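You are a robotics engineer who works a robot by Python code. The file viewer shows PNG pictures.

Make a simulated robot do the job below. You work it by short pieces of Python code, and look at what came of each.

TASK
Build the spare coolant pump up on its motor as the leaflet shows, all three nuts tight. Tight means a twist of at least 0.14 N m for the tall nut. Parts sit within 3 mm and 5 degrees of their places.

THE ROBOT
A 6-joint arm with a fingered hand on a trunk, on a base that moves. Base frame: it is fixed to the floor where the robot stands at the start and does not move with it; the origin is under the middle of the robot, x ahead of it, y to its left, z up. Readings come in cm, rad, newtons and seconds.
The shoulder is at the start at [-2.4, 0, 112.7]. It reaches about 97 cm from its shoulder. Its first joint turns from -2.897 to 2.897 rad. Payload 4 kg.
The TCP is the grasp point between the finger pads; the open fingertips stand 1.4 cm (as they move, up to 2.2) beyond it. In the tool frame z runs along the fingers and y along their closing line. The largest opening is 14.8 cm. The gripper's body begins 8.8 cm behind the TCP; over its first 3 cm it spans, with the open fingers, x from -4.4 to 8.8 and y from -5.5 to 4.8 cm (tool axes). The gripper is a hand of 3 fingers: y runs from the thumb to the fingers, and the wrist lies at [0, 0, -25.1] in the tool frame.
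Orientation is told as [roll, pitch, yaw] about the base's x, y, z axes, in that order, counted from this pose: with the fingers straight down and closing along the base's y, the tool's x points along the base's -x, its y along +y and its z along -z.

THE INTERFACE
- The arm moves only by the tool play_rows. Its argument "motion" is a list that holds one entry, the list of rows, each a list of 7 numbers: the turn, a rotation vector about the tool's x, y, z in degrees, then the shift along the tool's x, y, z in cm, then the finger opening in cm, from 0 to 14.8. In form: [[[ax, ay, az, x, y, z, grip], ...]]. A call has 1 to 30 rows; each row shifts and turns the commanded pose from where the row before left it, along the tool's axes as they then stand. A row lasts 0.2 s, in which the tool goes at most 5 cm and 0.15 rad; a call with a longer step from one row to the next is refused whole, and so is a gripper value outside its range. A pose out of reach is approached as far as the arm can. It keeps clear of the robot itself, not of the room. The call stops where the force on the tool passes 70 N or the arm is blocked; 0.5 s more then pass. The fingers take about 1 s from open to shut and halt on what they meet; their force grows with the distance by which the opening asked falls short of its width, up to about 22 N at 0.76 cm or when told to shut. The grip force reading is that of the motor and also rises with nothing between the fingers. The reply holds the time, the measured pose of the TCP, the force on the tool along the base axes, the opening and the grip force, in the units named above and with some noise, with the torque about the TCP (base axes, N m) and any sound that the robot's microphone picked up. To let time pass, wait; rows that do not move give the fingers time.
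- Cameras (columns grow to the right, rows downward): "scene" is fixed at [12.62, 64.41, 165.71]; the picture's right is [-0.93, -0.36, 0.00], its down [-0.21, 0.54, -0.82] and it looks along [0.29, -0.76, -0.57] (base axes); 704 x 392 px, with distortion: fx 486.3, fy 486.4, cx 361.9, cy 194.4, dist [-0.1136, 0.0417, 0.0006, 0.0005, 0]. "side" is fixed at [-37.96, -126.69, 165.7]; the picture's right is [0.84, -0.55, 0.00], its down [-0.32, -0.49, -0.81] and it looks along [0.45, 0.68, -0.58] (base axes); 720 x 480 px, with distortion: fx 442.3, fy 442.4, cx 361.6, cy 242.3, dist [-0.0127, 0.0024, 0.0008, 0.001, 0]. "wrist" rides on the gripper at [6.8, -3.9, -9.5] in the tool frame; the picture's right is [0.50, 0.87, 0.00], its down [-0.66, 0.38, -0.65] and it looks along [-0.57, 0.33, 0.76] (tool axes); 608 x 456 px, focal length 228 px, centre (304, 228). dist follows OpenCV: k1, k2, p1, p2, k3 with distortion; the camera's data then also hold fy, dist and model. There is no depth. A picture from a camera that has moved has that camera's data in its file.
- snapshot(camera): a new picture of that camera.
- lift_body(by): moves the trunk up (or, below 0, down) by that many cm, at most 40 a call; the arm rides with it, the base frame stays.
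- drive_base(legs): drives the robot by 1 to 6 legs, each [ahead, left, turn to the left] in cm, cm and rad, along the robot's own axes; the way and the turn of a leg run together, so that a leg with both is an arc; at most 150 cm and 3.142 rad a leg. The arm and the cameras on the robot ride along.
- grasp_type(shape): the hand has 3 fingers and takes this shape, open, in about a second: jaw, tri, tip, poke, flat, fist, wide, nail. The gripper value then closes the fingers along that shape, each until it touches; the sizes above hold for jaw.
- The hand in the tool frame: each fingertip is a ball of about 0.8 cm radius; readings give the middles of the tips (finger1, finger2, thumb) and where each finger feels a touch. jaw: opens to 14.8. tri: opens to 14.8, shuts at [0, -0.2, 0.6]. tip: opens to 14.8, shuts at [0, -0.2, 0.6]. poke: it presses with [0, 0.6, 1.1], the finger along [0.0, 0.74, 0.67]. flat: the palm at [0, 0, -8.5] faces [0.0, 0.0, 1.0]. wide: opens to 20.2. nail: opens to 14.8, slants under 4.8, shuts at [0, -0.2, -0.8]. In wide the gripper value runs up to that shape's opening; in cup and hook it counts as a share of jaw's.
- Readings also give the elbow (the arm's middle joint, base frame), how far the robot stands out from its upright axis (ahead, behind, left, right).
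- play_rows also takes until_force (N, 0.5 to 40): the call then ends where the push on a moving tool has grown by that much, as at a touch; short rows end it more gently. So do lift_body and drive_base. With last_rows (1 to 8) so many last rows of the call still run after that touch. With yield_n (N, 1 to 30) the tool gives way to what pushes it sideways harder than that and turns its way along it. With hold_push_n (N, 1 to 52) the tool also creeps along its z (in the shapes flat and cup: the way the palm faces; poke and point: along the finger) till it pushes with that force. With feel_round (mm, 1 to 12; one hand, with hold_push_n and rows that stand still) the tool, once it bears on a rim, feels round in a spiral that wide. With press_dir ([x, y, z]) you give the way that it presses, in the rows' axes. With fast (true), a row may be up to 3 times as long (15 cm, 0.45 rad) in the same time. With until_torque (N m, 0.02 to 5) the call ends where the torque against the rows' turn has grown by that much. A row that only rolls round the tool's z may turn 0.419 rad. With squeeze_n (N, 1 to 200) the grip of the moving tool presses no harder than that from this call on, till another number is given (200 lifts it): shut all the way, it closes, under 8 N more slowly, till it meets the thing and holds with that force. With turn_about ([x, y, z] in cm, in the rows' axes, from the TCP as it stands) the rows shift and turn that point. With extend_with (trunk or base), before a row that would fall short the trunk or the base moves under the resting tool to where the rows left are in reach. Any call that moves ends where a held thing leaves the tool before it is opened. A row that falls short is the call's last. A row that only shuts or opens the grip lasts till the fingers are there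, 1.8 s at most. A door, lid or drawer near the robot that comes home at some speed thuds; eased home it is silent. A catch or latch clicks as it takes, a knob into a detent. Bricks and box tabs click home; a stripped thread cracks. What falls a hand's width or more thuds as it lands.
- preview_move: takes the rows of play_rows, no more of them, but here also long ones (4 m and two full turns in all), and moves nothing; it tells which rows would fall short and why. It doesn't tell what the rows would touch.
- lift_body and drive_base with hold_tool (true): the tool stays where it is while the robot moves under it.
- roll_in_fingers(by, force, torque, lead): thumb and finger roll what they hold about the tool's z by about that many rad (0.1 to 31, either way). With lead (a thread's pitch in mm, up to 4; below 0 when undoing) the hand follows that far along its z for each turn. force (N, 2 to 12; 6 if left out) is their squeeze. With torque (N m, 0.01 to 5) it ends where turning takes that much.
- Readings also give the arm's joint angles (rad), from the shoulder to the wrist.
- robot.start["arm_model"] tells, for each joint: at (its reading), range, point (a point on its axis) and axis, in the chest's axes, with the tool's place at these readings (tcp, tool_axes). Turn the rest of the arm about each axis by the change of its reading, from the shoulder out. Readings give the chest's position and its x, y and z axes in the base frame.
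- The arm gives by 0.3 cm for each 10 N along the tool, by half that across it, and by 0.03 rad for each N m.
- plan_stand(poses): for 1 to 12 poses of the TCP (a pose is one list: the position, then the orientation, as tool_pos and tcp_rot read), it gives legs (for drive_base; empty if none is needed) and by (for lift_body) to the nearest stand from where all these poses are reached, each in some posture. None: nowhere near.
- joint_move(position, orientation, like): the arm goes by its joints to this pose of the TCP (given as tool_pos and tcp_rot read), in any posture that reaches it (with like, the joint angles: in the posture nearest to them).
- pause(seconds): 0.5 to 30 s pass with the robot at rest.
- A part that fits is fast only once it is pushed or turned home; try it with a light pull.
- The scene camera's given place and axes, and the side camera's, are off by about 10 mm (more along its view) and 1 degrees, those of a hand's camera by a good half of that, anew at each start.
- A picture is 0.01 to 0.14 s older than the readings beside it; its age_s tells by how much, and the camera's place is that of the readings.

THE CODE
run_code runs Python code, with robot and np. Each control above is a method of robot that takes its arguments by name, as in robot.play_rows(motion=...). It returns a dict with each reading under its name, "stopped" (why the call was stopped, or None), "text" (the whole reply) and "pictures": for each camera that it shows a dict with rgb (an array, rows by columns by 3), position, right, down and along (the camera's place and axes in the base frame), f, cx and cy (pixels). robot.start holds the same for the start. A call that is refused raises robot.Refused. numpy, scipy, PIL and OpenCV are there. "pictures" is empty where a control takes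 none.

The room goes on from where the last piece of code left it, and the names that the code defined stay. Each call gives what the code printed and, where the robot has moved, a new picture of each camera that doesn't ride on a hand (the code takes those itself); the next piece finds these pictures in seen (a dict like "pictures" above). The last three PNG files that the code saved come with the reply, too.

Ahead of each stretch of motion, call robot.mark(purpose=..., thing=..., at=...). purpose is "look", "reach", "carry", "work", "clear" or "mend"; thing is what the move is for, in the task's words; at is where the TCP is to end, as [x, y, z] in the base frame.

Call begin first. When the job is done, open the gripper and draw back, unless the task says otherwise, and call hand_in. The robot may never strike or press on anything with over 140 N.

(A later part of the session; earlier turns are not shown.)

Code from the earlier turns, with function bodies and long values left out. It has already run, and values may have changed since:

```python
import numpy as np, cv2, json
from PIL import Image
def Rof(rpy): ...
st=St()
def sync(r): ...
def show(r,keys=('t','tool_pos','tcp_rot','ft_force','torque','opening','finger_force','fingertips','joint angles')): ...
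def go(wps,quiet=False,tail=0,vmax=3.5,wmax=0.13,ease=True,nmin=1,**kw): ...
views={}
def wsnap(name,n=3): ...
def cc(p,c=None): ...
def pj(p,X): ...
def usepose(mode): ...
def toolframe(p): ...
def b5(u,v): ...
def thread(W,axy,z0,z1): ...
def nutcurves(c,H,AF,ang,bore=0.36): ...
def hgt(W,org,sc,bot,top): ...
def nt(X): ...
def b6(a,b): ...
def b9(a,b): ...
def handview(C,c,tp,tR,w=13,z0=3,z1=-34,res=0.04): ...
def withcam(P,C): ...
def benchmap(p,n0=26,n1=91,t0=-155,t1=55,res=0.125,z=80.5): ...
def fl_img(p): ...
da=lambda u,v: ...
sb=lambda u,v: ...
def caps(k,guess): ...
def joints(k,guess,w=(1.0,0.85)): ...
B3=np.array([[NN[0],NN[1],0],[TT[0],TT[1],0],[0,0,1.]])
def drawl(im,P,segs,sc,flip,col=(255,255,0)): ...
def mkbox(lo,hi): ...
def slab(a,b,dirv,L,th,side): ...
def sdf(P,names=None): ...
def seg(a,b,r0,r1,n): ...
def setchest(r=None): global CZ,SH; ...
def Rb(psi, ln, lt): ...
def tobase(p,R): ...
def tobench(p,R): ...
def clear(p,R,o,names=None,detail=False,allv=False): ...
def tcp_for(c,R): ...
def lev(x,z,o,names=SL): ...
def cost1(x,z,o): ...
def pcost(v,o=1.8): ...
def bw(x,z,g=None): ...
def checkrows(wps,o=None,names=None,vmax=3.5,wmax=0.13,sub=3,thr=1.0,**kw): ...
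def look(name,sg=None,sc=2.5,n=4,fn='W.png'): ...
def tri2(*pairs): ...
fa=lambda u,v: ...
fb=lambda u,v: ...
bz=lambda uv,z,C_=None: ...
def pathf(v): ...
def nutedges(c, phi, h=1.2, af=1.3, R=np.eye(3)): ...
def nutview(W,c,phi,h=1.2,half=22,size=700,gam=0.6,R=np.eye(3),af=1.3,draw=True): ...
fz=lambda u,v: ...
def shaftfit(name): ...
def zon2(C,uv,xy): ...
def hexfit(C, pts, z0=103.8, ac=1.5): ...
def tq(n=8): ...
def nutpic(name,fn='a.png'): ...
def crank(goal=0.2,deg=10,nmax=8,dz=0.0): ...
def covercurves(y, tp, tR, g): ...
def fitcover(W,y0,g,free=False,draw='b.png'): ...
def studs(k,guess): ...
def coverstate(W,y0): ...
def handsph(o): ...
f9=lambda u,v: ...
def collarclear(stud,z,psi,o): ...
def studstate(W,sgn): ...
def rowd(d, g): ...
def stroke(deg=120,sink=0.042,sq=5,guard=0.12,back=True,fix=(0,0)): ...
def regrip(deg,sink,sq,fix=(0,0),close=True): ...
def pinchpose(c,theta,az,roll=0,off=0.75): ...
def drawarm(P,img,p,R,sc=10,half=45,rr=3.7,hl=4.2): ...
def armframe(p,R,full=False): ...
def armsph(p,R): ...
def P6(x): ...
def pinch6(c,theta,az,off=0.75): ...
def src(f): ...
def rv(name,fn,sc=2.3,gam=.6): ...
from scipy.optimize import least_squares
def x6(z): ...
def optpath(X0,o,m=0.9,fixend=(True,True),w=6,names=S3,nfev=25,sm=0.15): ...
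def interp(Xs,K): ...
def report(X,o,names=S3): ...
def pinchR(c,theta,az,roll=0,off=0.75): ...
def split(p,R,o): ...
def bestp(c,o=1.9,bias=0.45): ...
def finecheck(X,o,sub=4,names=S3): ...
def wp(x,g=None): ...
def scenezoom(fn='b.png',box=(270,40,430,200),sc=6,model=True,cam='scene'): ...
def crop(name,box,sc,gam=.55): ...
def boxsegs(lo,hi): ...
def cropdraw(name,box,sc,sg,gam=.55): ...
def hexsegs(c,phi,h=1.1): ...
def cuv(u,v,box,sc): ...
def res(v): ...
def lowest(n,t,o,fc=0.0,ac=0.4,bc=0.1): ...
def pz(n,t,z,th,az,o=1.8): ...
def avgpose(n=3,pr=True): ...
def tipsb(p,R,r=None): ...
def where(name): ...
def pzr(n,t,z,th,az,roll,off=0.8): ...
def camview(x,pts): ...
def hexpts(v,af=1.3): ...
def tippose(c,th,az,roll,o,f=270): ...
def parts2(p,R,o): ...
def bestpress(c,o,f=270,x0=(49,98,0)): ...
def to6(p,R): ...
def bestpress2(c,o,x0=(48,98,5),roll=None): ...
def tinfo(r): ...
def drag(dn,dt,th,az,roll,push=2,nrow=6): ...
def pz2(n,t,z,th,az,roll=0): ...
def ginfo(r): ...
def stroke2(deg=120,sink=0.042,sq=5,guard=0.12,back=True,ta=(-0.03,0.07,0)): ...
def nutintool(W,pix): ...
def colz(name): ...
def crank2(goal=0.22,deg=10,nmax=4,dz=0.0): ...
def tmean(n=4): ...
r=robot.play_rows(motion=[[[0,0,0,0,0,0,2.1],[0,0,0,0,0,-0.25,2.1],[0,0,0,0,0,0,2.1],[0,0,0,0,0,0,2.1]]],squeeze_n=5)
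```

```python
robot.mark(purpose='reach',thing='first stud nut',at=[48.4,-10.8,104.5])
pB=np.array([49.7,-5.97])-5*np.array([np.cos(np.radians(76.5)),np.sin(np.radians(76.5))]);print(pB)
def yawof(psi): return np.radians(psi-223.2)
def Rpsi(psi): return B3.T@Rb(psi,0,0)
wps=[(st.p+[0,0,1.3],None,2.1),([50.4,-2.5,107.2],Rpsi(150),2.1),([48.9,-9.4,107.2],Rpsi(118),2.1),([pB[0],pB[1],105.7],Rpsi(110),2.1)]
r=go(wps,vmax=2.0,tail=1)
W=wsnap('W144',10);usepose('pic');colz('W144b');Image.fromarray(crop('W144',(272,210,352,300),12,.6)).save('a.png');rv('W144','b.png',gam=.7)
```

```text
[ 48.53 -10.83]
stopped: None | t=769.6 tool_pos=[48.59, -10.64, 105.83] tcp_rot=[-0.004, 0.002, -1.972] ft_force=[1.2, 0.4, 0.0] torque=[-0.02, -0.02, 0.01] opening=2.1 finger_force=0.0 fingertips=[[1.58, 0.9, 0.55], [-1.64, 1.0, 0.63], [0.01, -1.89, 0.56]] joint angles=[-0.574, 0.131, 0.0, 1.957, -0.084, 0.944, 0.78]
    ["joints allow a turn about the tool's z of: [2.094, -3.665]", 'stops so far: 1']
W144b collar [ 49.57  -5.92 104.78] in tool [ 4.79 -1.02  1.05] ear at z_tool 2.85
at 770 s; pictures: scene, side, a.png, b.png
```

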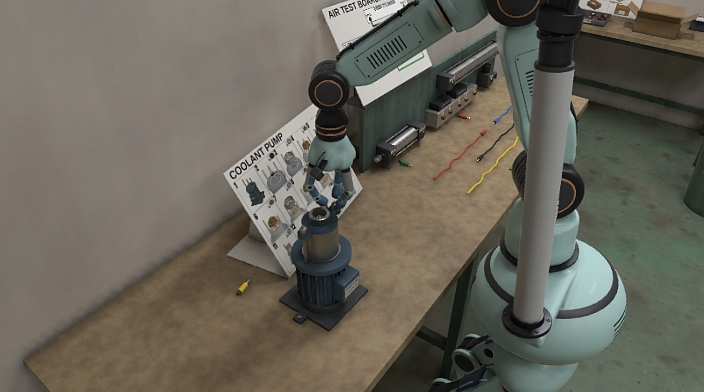

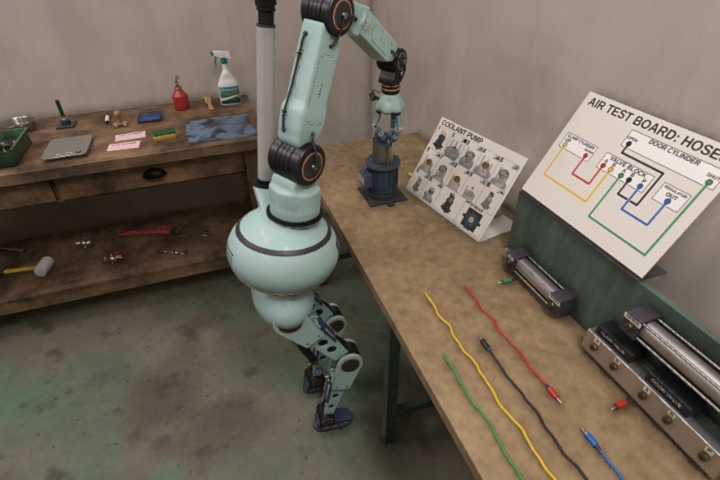

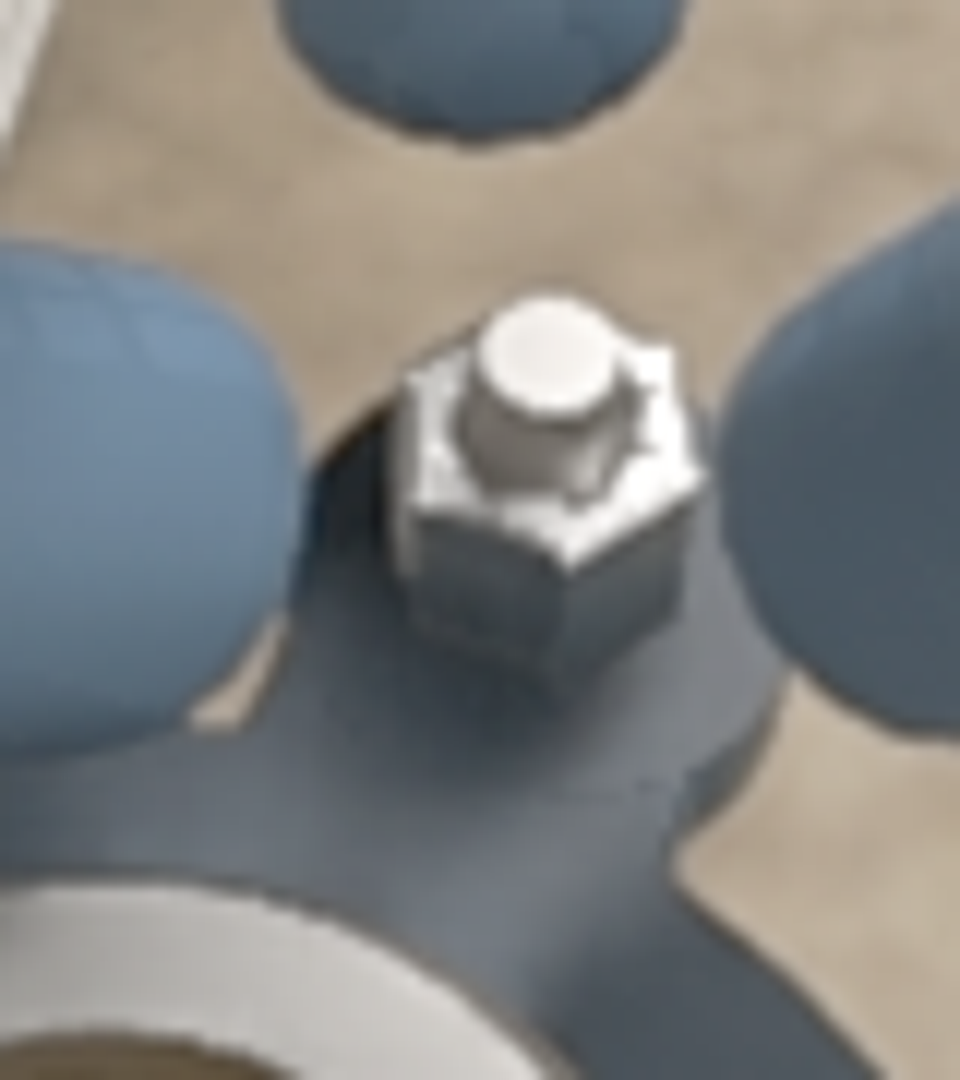

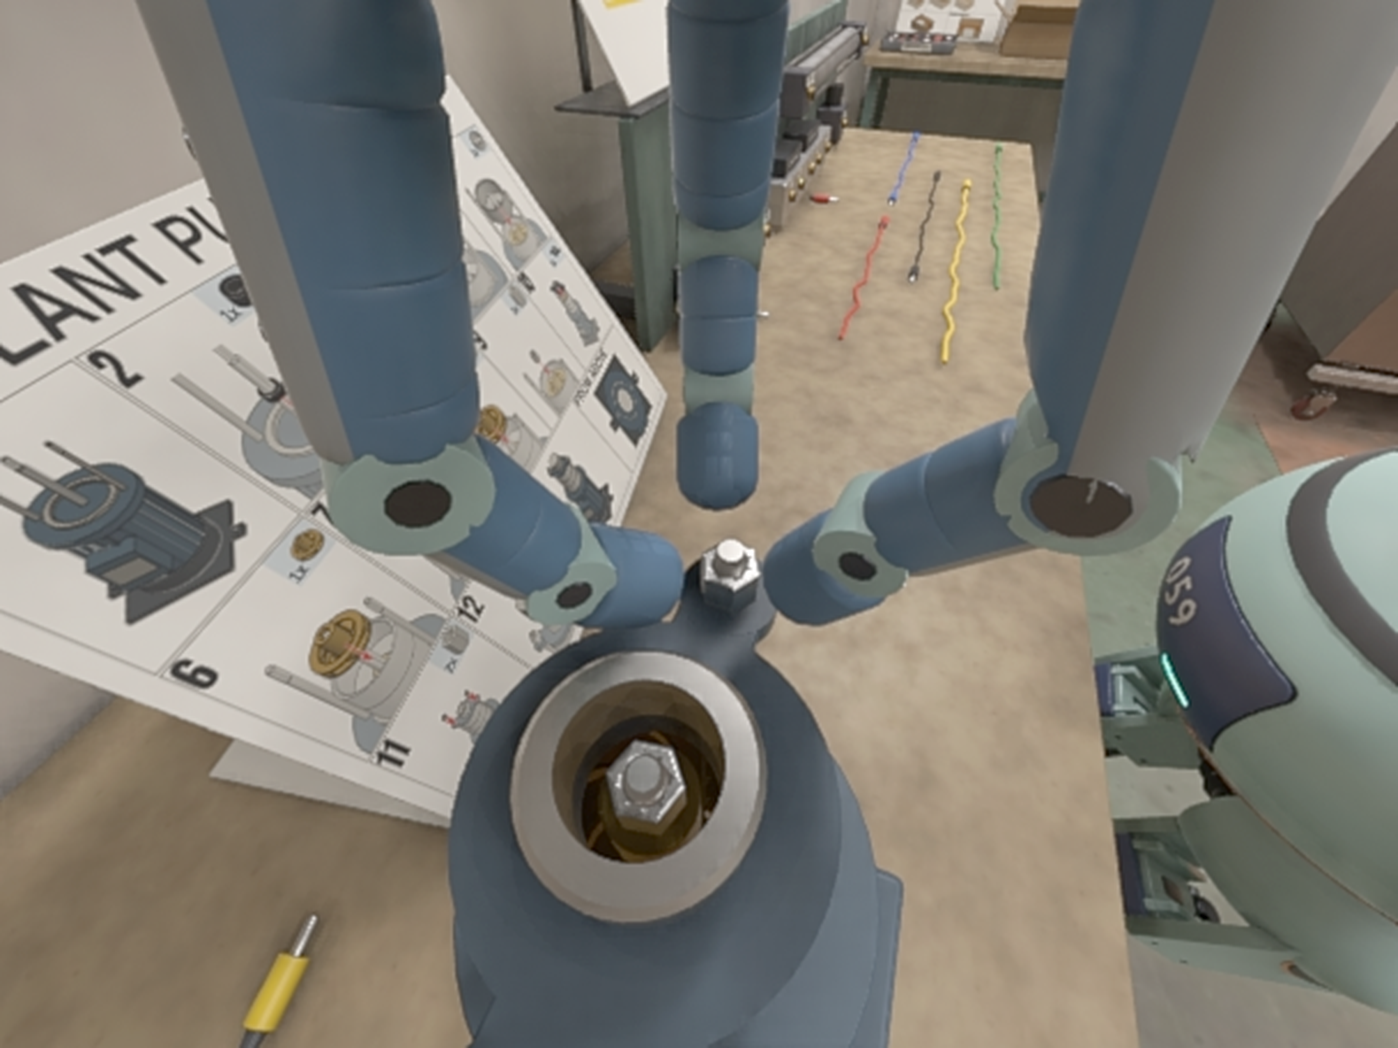

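```python
def fitnut(name,pix,top,x0):
    W_=views[name];C=cc(W_);tp,tR=toolframe(W_);cor=np.array([fz(*q) for q in pix if q is not None]);ok=np.array([q is not None for q in pix])
    best=min((least_squares(lambda v:(pj(C,hexpts(v)@B3)[0][ok]-cor).ravel(),[*x0,a]) for a in range(0,360,60)),key=lambda s:s.cost)
    v=best.x;cb=v[:3]@B3
    s2=least_squares(lambda h:pj(C,cb+[0,0,h[0]])[0][0]-np.array(fz(*top)),[0.5])
    print(name,'nut top base',cb.round(2),'corner az',round(v[3]%60,1),'res',np.abs(best.fun).max().round(2),'stud out',s2.x.round(2),s2.fun.round(1),'in tool',(tR.T@(cb-tp)).round(2));return cb,v[3]%60
fitnut('W144',[(405,378),(418,512),(567,570),(705,478),(672,345),None],(550,352),[49.6,0.7,104.05])
fitnut('W143',[(300,218),(315,350),(480,418),(635,330),(612,200),None],(462,190),[49.6,10.7,104.05])
fitnut('W136',[None,(305,220),(380,350),(570,365),(662,245),None],(482,150),[49.6,10.7,104.05])
def fitnutz(name,pix,x0,z):
    W_=views[name];C=cc(W_);tp,tR=toolframe(W_);cor=np.array([fz(*q) for q in pix if q is not None]);ok=np.array([q is not None for q in pix])
    best=min((least_squares(lambda v:(pj(C,hexpts([v[0],v[1],z,v[2]],v[3])@B3)[0][ok]-cor).ravel(),[*x0,a,1.3]) for a in range(0,360,60)),key=lambda s:s.cost)
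    v=best.x;cb=np.array([v[0],v[1],z])@B3;print(name,'z fixed',cb.round(2),round(v[2]%60,1),'af',v[3].round(2),'in tool',(tR.T@(cb-tp)).round(2));return cb,v[2]%60
cb,ca=fitnutz('W144',[(405,378),(418,512),(567,570),(705,478),(672,345),None],[49.6,0.7],104.08);print(toolframe(views['W144'])[0],st.p)
```

```text
W144 nut top base [ 48.38 -10.78 104.08] corner az 57.0 res 0.62 stud out [0.57] [-0.3 -0. ] in tool [-0.15 -0.21  1.73]
W143 nut top base [ 50.67  -1.06 104.11] corner az 44.2 res 0.35 stud out [0.52] [-0.4 -0. ] in tool [0.26 0.03 0.33]
W136 nut top base [ 50.91  -1.08 104.1 ] corner az 55.2 res 0.21 stud out [0.52] [-0.5 -0. ] in tool [0.09 0.03 0.25]
W144 z fixed [ 48.38 -10.78 104.08] 57.0 af 1.3 in tool [-0.15 -0.21  1.73]
[ 48.64 -10.73 105.81] [ 48.53 -10.83 105.7 ]
at 770 s; pictures: none, as the robot has not moved
```

```python
r=go([(st.p+[-0.24,0.01,-0.5],Rpsi(93),2.1),(st.p+[-0.24,0.01,-1.33],Rpsi(88),2.1)],vmax=0.4,wmax=0.12,until_force=3,tail=1,quiet=True);ginfo(r)
colz('W145');W=wsnap('W145',8);usepose('pic');Image.fromarray(crop('W145',(272,210,352,300),12,.7)).save('a.png')
```

```text
771.4 z 104.46 gap 3.2 rho [1.82 1.92 1.89] ff 0.1 touch None None
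F bench [-0.38  0.32  0.3 ] tips [[51.15, 1.59, 103.91], [49.56, -1.21, 103.84], [47.95, 1.71, 103.9]] touch []
W145 collar [ 49.58  -5.82 104.66] in tool [ 4.32 -2.6  -0.39] ear at z_tool 1.41
at 771 s; pictures: scene, side, a.png
```

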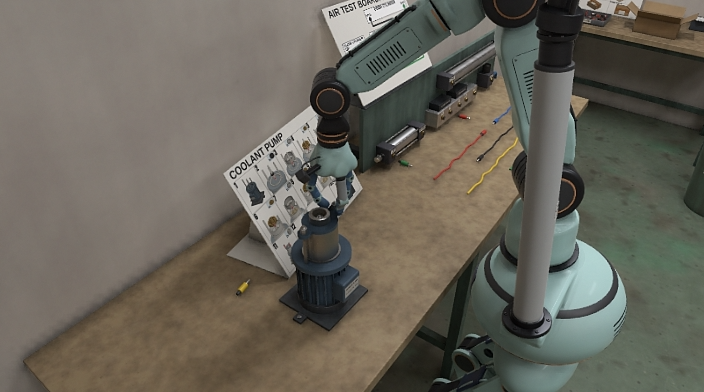

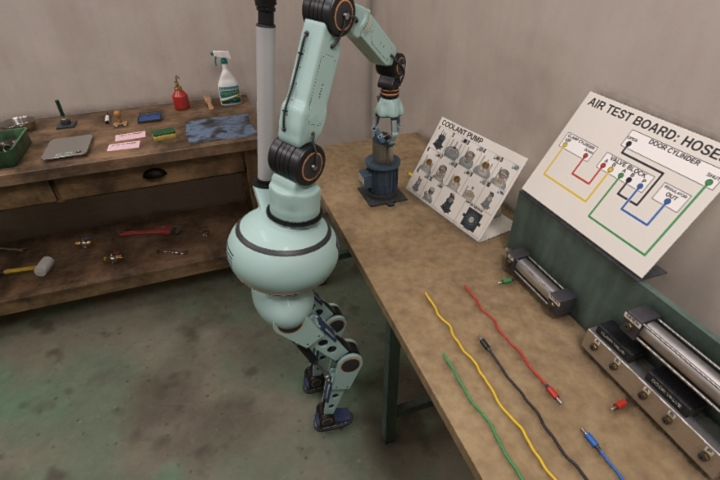

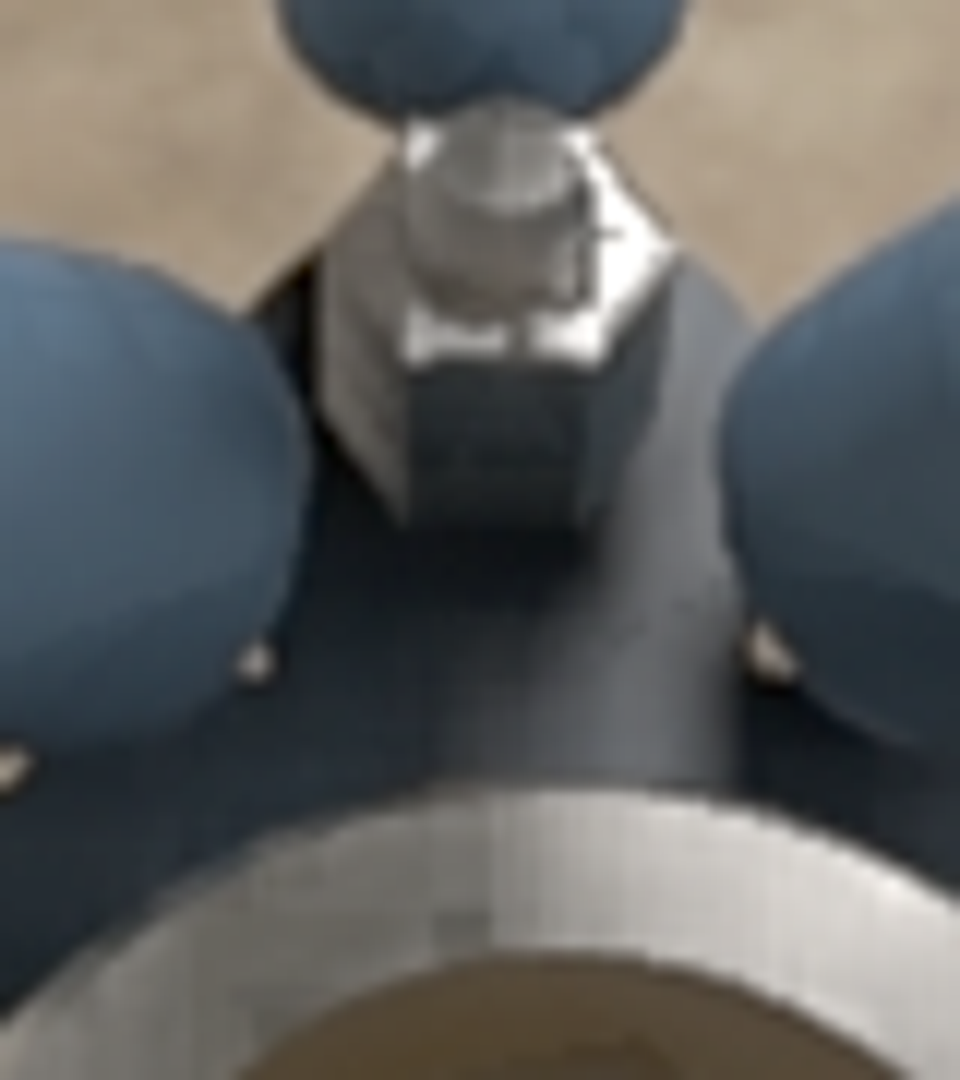

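```python
robot.mark(purpose='work',thing='first stud nut (tighten)',at=[48.35,-10.8,104.4])
r=robot.play_rows(motion=[[[0,0,0,0,0,-0.07,0.],[0,0,0,0,0,0,0.],[0,0,0,0,0,0,0.]]],squeeze_n=5);sync(r);st.grip=0;ginfo(r);print(r['fingertips'],r['torque'],r['opening'])
colz('W146');Image.fromarray(crop('W146',(272,210,352,300),10,.7)).save('a.png')
```

```text
772.9 z 104.65 gap 1.83 rho [1.27 0.99 0.87] ff 3.7 touch [[0.59, 0.3, 0.55], [-0.62, 0.33, 0.66], [-0.01, -0.61, 0.63]] None
F bench [-0.46  0.18  0.37] tips [[50.55, 1.47, 104.04], [49.47, -0.2, 104.04], [48.74, 1.23, 104.0]] touch [[50.05, 1.14, 104.1], [49.44, 0.09, 103.99], [48.96, 1.1, 104.02]]
[[1.14, 0.55, 0.61], [-0.85, 0.5, 0.61], [-0.01, -0.87, 0.65]] [0.05, -0.03, -0.02] 0.36
W146 collar [ 49.63  -5.91 104.81] in tool [ 4.32 -2.61 -0.27] ear at z_tool 1.53
at 773 s; pictures: scene, side, a.png
```

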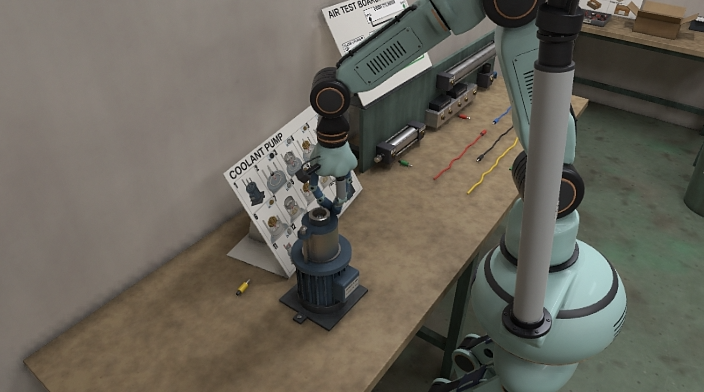

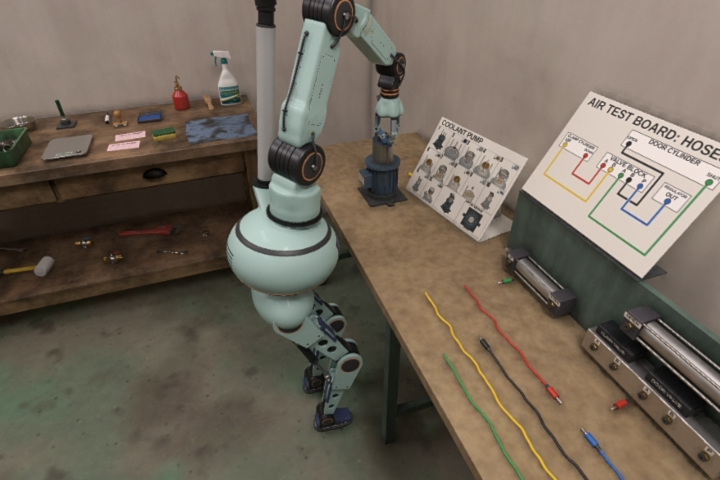

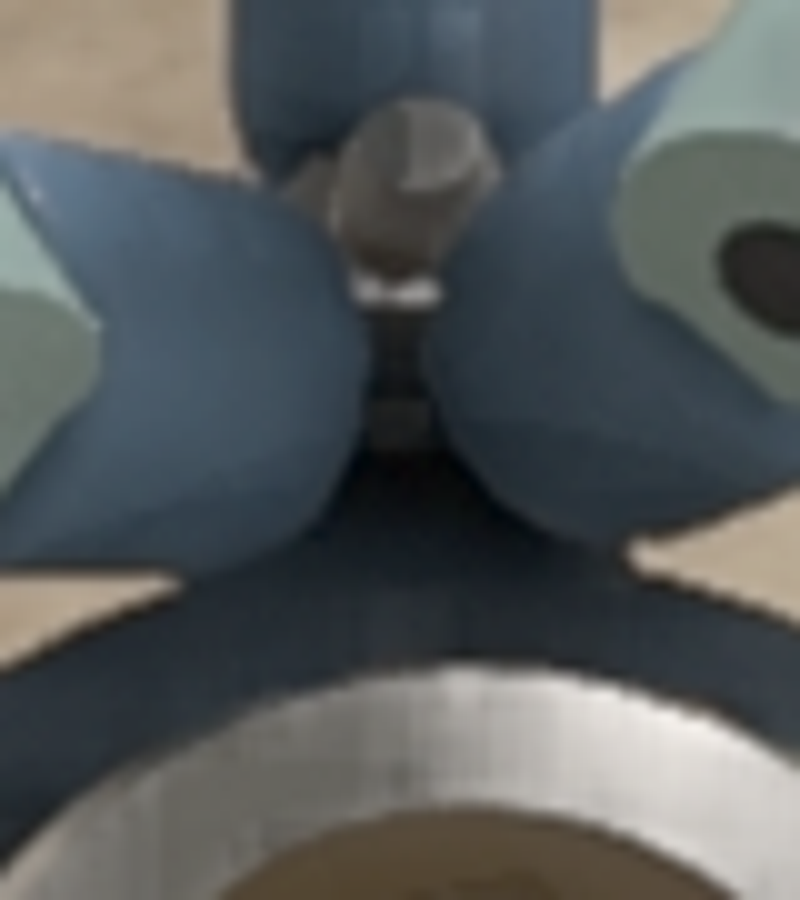

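```python
def crank3(goal=0.21,deg=8,nmax=8,sq=14,lim=14,nrep=2):
    T0=np.array(st.last['fingertips']);a0=np.degrees(np.arctan2(T0[:,1],T0[:,0]))
    for i in range(nmax):
        r=robot.play_rows(motion=[[[0,0,deg/3,0,0,0,0]]*3],squeeze_n=sq);sync(r);st.grip=0
        ts=[r['torque'][2]]
        for k in range(nrep if ts[0]>0.13 else 0): r=robot.play_rows(motion=[[[0,0,0,0,0,0,0]]]);ts.append(r['torque'][2]);st.last=r
        T=np.array(r['fingertips']);a=np.degrees(np.arctan2(T[:,1],T[:,0]))
        print(r['t'],'yaw',round(np.degrees(r['tcp_rot'][2])),'F',r['ft_force'],'Tz',ts,'rho',np.hypot(T[:,0],T[:,1]).round(2),'az',a.round(0),'zt',T[:,2],'ff',r['finger_force'],'touch',r.get('touch'),(r['stopped'] or '')[:60])
        if np.mean(ts)>=goal or r['stopped'] or np.abs(a-a0).max()>lim or np.hypot(*r['ft_force'][:2])>7: break
    return r
r=robot.play_rows(motion=[[[0,0,0,0,0,0.04,0.]]*2+[[0,0,0,0,0,0,0.]]*2],squeeze_n=14);sync(r);ginfo(r);print(r['fingertips'],r['torque'])
r=crank3(0.21,8,6,14)
```

```text
774.2 z 104.43 gap 1.5 rho [0.93 0.95 0.75] ff 10.3 touch [[0.59, 0.3, 0.35], [-0.62, 0.33, 0.5], [0.02, -0.58, 0.56]] None
F bench [-1.33 -0.72  2.06] tips [[50.43, 1.27, 104.01], [49.46, -0.09, 103.96], [48.95, 1.24, 103.81]] touch [[50.15, 1.2, 104.08], [49.55, 0.15, 103.93], [49.11, 1.17, 103.87]]
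[[0.79, 0.5, 0.42], [-0.87, 0.38, 0.47], [-0.01, -0.75, 0.62]] [0.01, 0.06, 0.03]
775.6 yaw -143 F [0.1, -0.3, 0.9] Tz [0.0] rho [0.96 0.81 0.75] az [ 25. 144. -91.] zt [0.38 0.49 0.62] ff 11.7 touch [[0.61, 0.5, 0.9], [-0.65, 0.33, 0.7], [-0.01, -0.58, 0.57]] 
776.7 yaw -151 F [-0.9, -1.4, -0.9] Tz [0.03] rho [0.92 0.83 0.75] az [ 16. 138. -91.] zt [0.52 0.52 0.62] ff 12.5 touch [[0.59, 0.42, 0.89], [-0.47, 0.32, 0.79], [0.02, -0.57, 0.59]]
at 777 s; pictures: scene, side
```

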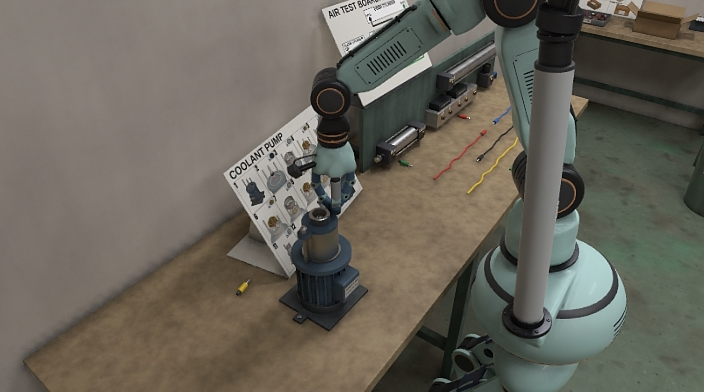

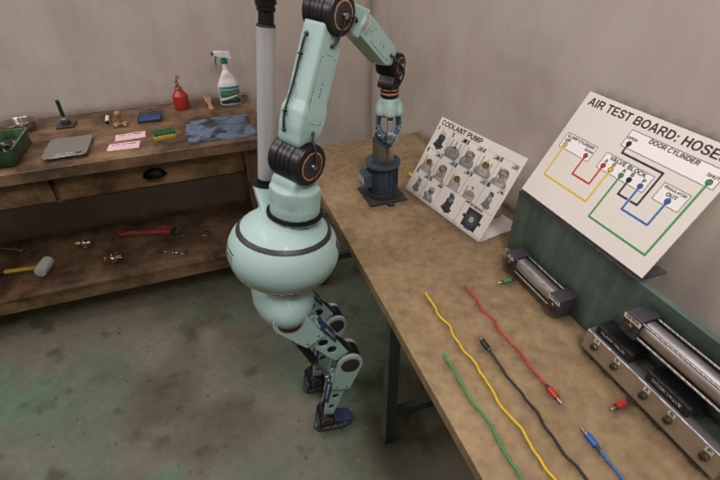

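```python
r=robot.play_rows(motion=[[[0,0,-7,0,0,0,0.]]*3+[[0,0,0,0,0,0,0.]]],squeeze_n=14);sync(r);print(r['fingertips'],r['torque'],r['ft_force'],r.get('touch'))
r=robot.play_rows(motion=[[[0,0,0,0,0,0.02,0.]]*2+[[0,0,0,0,0,0,0.]]*2],squeeze_n=200);sync(r);print(r['fingertips'],r['torque'],r['ft_force'],r.get('touch'),r['finger_force'])
r=crank3(0.21,8,6,200,lim=26)
```

```text
[[0.77, 0.45, 0.43], [-0.85, 0.47, 0.6], [-0.01, -0.75, 0.62]] [-0.01, -0.02, -0.03] [-0.7, -0.1, 1.5] [[0.58, 0.34, 0.7], [-0.57, 0.24, 0.64], [0.04, -0.59, 0.54]]
[[0.69, 0.51, 0.31], [-0.66, 0.29, 0.51], [-0.03, -0.87, 0.44]] [-0.03, 0.07, -0.06] [-3.4, -0.5, 2.9] [[0.66, 0.43, 0.45], [-0.61, 0.12, 0.6], [-0.03, -0.75, 0.51]] 17.5
780.8 yaw -138 F [-3.0, -0.8, 2.3] Tz [0.02] rho [0.93 0.71 0.87] az [ 27. 141. -92.] zt [0.39 0.51 0.44] ff 16.3 touch [[0.59, 0.43, 0.67], [-0.49, 0.35, 0.84], [-0.01, -0.6, 0.5]] 
782.5 yaw -146 F [-3.2, 0.3, 0.5] Tz [-0.03] rho [1.09 0.71 0.87] az [ 16. 134. -92.] zt [0.4  0.53 0.44] ff 15.2 touch [[0.67, 0.35, 0.78], [-0.35, 0.39, 0.95], [-0.03, -0.63, 0.47]] 
783.7 yaw -154 F [-5.5, 0.3, 5.5] Tz [-0.06] rho [0.99 0.87 0.64] az [ -9. 101. -93.] zt [0.3  0.39 0.54] ff 21.8 touch [[0.84, -0.17, 0.91], [-0.07, 0.74, 0.7], [0.16, -0.61, 0.47]]
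at 784 s; pictures: scene, side
```

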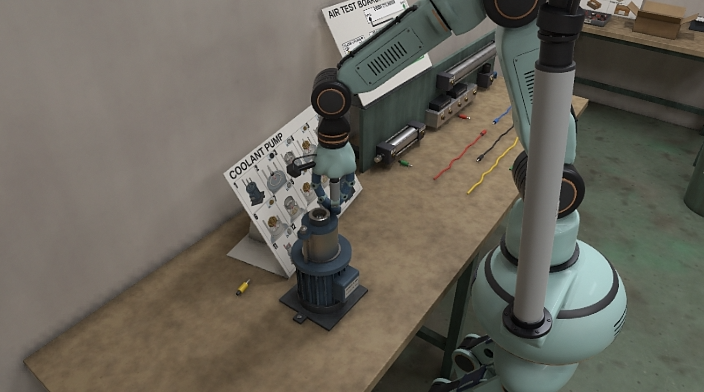

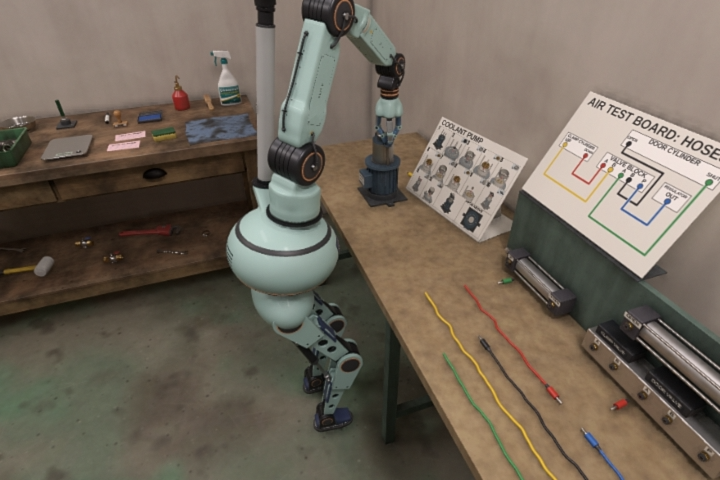

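```python
robot.mark(purpose='mend',thing='first stud nut (fingers gave way; grip anew)',at=[48.35,-10.8,104.5])
r=robot.play_rows(motion=[[[0,0,0,0,0,0,2.1],[0,0,0,0,0,-0.2,2.1],[0,0,-9,0,0,0,2.1],[0,0,-8,0,0,0,2.1],[0,0,0,0,0,0,2.1]]],squeeze_n=5);sync(r);st.grip=2.1;show(r)
colz('W147');W=wsnap('W147',8);usepose('pic');Image.fromarray(crop('W147',(272,210,352,300),12,.7)).save('a.png')
```

```text
stopped: None | t=785.6 tool_pos=[48.55, -10.54, 104.41] tcp_rot=[0.002, -0.001, -2.389] ft_force=[-0.2, -0.1, 2.4] torque=[0.06, 0.05, 0.01] opening=2.03 finger_force=0.0 fingertips=[[1.63, 0.93, 0.62], [-1.62, 0.93, 0.59], [-0.09, -1.79, 0.61]] joint angles=[-0.578, 0.147, 0.0, 1.981, -0.093, 0.906, 1.208]
    ["joints allow a turn about the tool's z of: [1.745, -4.189]", 'stops so far: 1']
W147 collar [ 49.67  -5.9  104.74] in tool [ 4.13 -2.75 -0.3 ] ear at z_tool 1.5
at 794 s; pictures: scene, side, a.png
```

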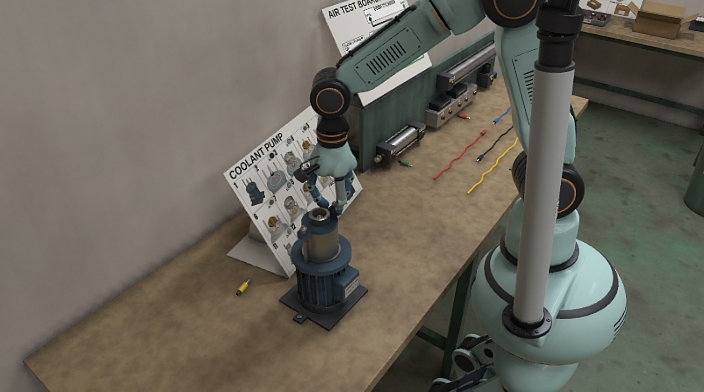

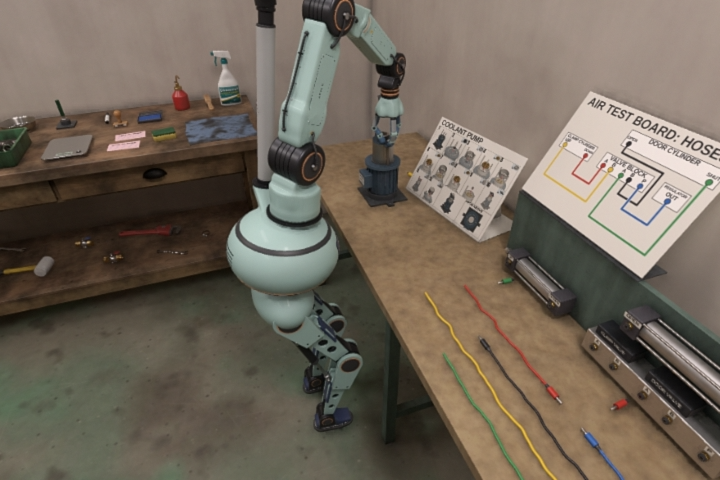

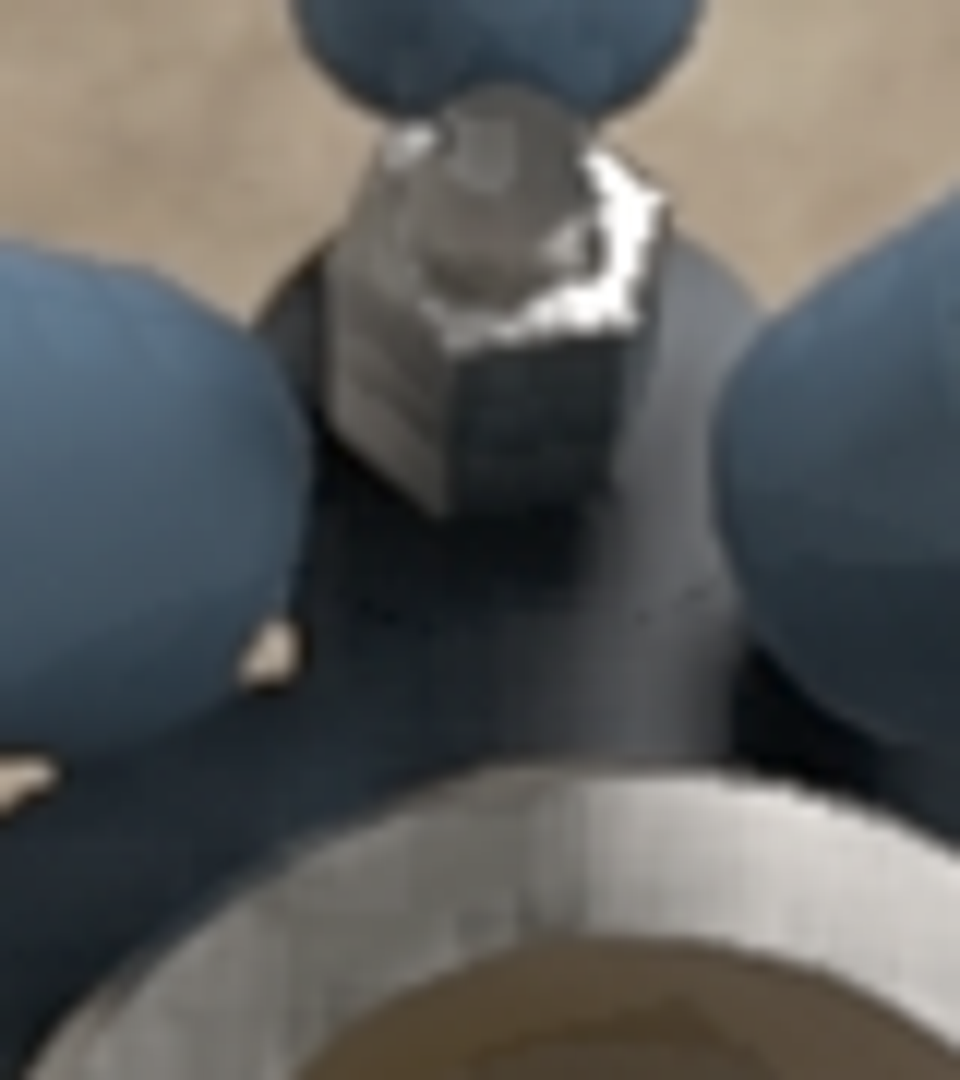

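```python
robot.mark(purpose='work',thing='first stud nut (tighten)',at=[48.35,-10.8,104.4])
def info(r,tag=''):
    T=np.array(r['fingertips']);a=(np.degrees(np.arctan2(T[:,1],T[:,0]))-[30,150,-90]+180)%360-180;R=Rof(r['tcp_rot']);F=R.T@np.array(r.get('mean force') or r['ft_force'])
    print(tag,r['t'],'psi',round(np.degrees(r['tcp_rot'][2])+223.2)%360,'Ftool',F.round(1),'T',r['torque'],'rho',np.hypot(T[:,0],T[:,1]).round(2),'lead',a.round(0),'zt',T[:,2],'ff',r['finger_force'],'touch',r.get('touch'),(r['stopped'] or '')[:50]);return a,F
def rows(rs,**kw):
    r=robot.play_rows(motion=[[[float(x) for x in q] for q in rs]],**kw);sync(r);st.grip=rs[-1][6];return r
r=rows([[0,0,0,0,0,-0.04,0],[0,0,0,0,0,0,0],[0,0,0,0,0,0,0]],squeeze_n=4);info(r,'4N')
r=rows([[0,0,0,0.08,0,0.03,0]]*2+[[0,0,0,0,0,0,0]]*2,squeeze_n=200);info(r,'full')
colz('W148');Image.fromarray(crop('W148',(272,210,352,300),8,.7)).save('a.png')
```

```text
4N 796.3 psi 86 Ftool [-1.3  1.  -1.8] T [0.0, -0.03, 0.0] rho [0.88 0.98 1.03] lead [-6. -9. -2.] zt [0.5  0.52 0.52] ff 3.2 touch [[0.52, 0.32, 0.5], [-0.63, 0.4, 0.63], [-0.03, -0.66, 0.43]] 
full 797.5 psi 86 Ftool [-2.7  1.5 -0. ] T [-0.08, -0.05, 0.07] rho [0.88 0.93 0.75] lead [-1. -2.  3.] zt [0.51 0.57 0.38] ff 22.0 touch [[0.4, 0.49, 0.92], [-0.68, 0.28, 0.85], [-0.03, -0.71, 0.4]] 
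W148 collar [ 49.69  -5.89 104.65] in tool [ 4.14 -2.78 -0.33] ear at z_tool 1.47
at 797 s; pictures: scene, side, a.png
```

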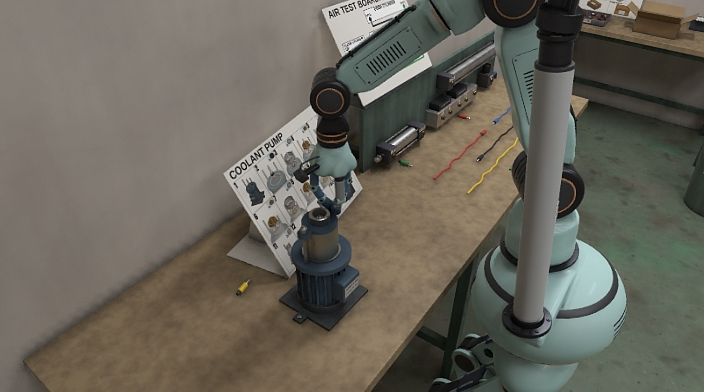

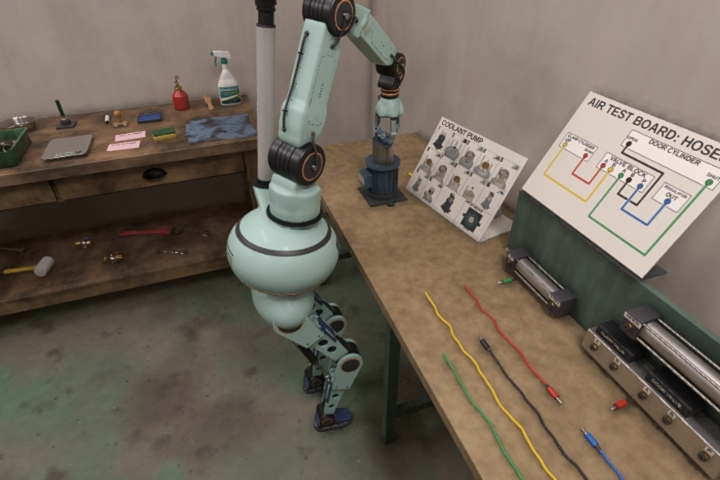

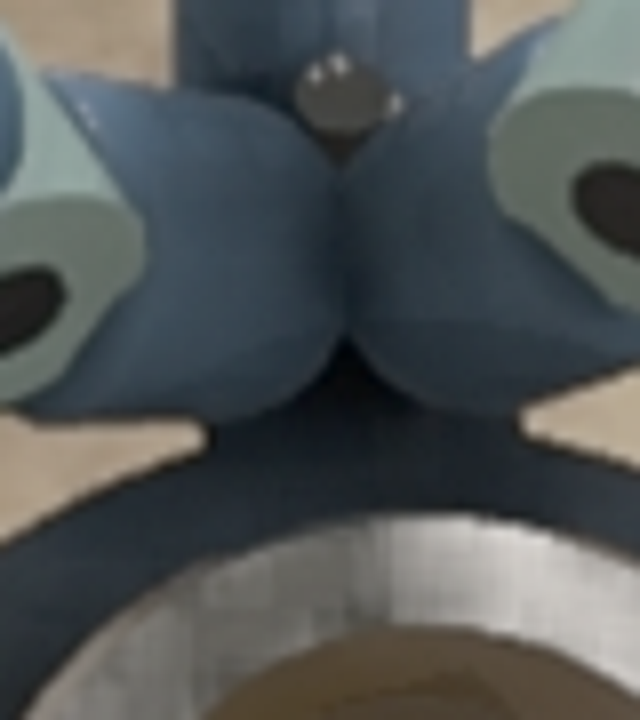

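```python
def crank4(goal=0.2,nmax=6,deg=8):
    a,F=info(st.last,'start');hist=[]
    for i in range(nmax):
        lag=-(a[0]+a[1])/2
        if lag>5 and abs(F[0])<18: rs=[[0,0,0,0.05,0,0,0]]*2
        else: rs=[[0,0,deg/3,0.01 if abs(F[0])<12 else 0,0,0.001,0]]*3
        r=rows(rs);ts=[r['torque'][2]]
        if ts[0]>0.14:
            for k in range(2): r=rows([[0,0,0,0,0,0,0]]);ts.append(r['torque'][2])
        a,F=info(r,('shift' if rs[0][2]==0 else 'turn')+str(ts));hist.append(np.mean(ts))
        if np.mean(ts)>=goal or r['stopped'] or -(a[0]+a[1])/2>16 or np.hypot(F[0],F[1])>24: break
    return r
r=crank4(0.21,7)
```

```text
start 797.5 psi 86 Ftool [-2.7  1.5 -0. ] T [-0.08, -0.05, 0.07] rho [0.88 0.93 0.75] lead [-1. -2.  3.] zt [0.51 0.57 0.38] ff 22.0 touch [[0.4, 0.49, 0.92], [-0.68, 0.28, 0.85], [-0.03, -0.71, 0.4]] 
turn[0.16, 0.12, 0.17] 799.2 psi 78 Ftool [-3.5  2.2 -0.9] T [-0.17, -0.09, 0.17] rho [0.94 0.93 0.75] lead [-12. -12.   3.] zt [0.48 0.63 0.38] ff 21.8 touch [[0.4, 0.6, 1.2], [-0.72, 0.15, 1.18], [-0.01, -0.76, 0.39]] 
shift[0.18, 0.15, 0.16] 800.8 psi 78 Ftool [-4.9  1.9 -1. ] T [-0.12, -0.13, 0.16] rho [0.94 0.93 0.75] lead [-12. -12.   3.] zt [0.48 0.63 0.38] ff 21.9 touch [[0.39, 0.44, 1.04], [-0.75, 0.26, 1.24], [0.02, -0.69, 0.33]] 
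shift[0.17, 0.19, 0.19] 802.0 psi 78 Ftool [-7.1  1.2 -1.2] T [-0.18, -0.01, 0.19] rho [0.75 0.95 0.81] lead [-8. -8.  0.] zt [0.52 0.58 0.51] ff 22.1 touch [[0.36, 0.56, 1.09], [-0.77, 0.18, 1.29], [-0.02, -0.7, 0.43]] 
shift[0.15, -0.02, -0.06] 804.1 psi 78 Ftool [-1.1  1.8 -4.9] T [0.02, 0.02, -0.06] rho [0.36 1.23 0.56] lead [-16.  -4.   3.] zt [0.32 0.66 0.37] ff 22.0 touch [[-0.01, 0.27, 0.91], [-0.94, 0.5, 0.82], [-0.22, -0.63, 0.72]] 
shift[-0.06] 805.0 psi 78 Ftool [-1.8  3.  -3.2] T [-0.01, 0.03, -0.06] rho [0.36 1.23 0.56] lead [-16.  -4.   3.] zt [0.32 0.66 0.37] ff 21.8 touch [[0.04, 0.33, 0.85], [-0.94, 0.62, 0.79], [-0.17, -0.62, 0.66]] 
shift[-0.02] 805.5 psi 78 Ftool [-2.5  2.8 -3.4] T [0.01, 0.03, -0.02] rho [0.36 1.23 0.56] lead [-16.  -4.   3.] zt [0.32 0.66 0.37] ff 21.4 touch [[-0.04, 0.36, 0.88], [-0.94, 0.58, 0.8], [-0.21, -0.6, 0.6]] 
shift[-0.07] 806.0 psi 78 Ftool [-3.8  2.3 -3.4] T [-0.01, 0.06, -0.07] rho [0.36 1.26 0.56] lead [-16.  -9.   3.] zt [0.32 0.73 0.37] ff 21.9 touch [[-0.03, 0.31, 0.96], [-0.92, 0.57, 0.78], [-0.21, -0.69, 0.72]]
at 806 s; pictures: scene, side
```

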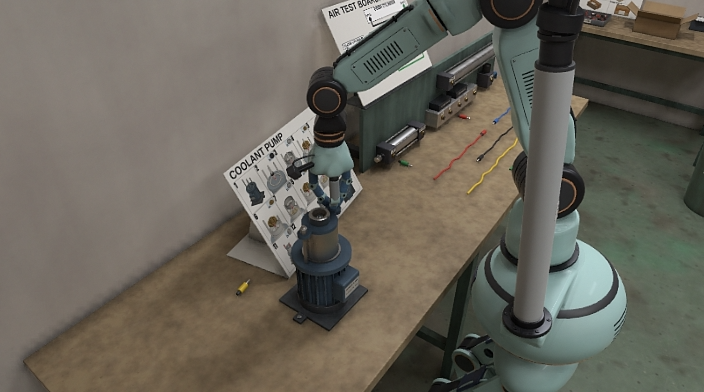

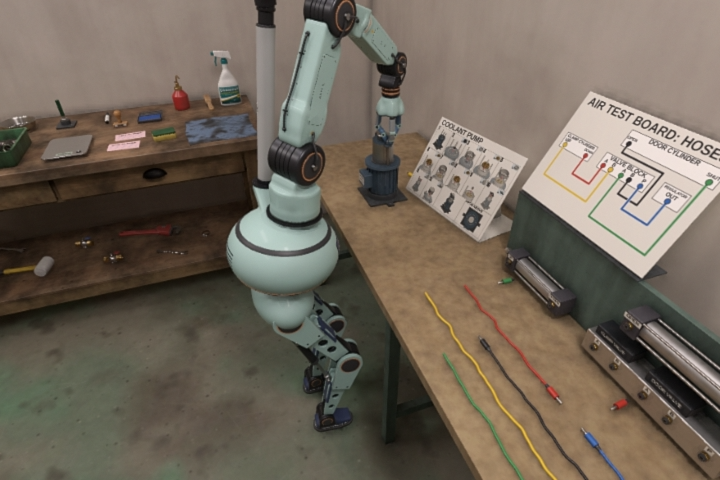

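```python
robot.mark(purpose='mend',thing='first stud nut (tips rode off; release and check)',at=[48.35,-10.8,104.6])
r=rows([[0,0,0,0,0,0,2.1],[0,0,0,-0.35,0,-0.15,2.1],[0,0,0,-0.35,0,0,2.1],[0,0,0,0,0,0,2.1]],squeeze_n=5);info(r,'open')
colz('W149');W=wsnap('W149',8);usepose('pic');Image.fromarray(crop('W149',(272,210,352,300),12,.7)).save('a.png')
```

```text
open 808.5 psi 78 Ftool [ 0.6  0.  -1. ] T [0.01, 0.0, -0.01] rho [1.87 1.85 1.82] lead [1. 0. 2.] zt [0.66 0.62 0.55] ff 0.0 touch None 
W149 collar [ 49.49  -5.8  104.74] in tool [ 3.67 -3.3  -0.14] ear at z_tool 1.66
at 808 s; pictures: scene, side, a.png
```

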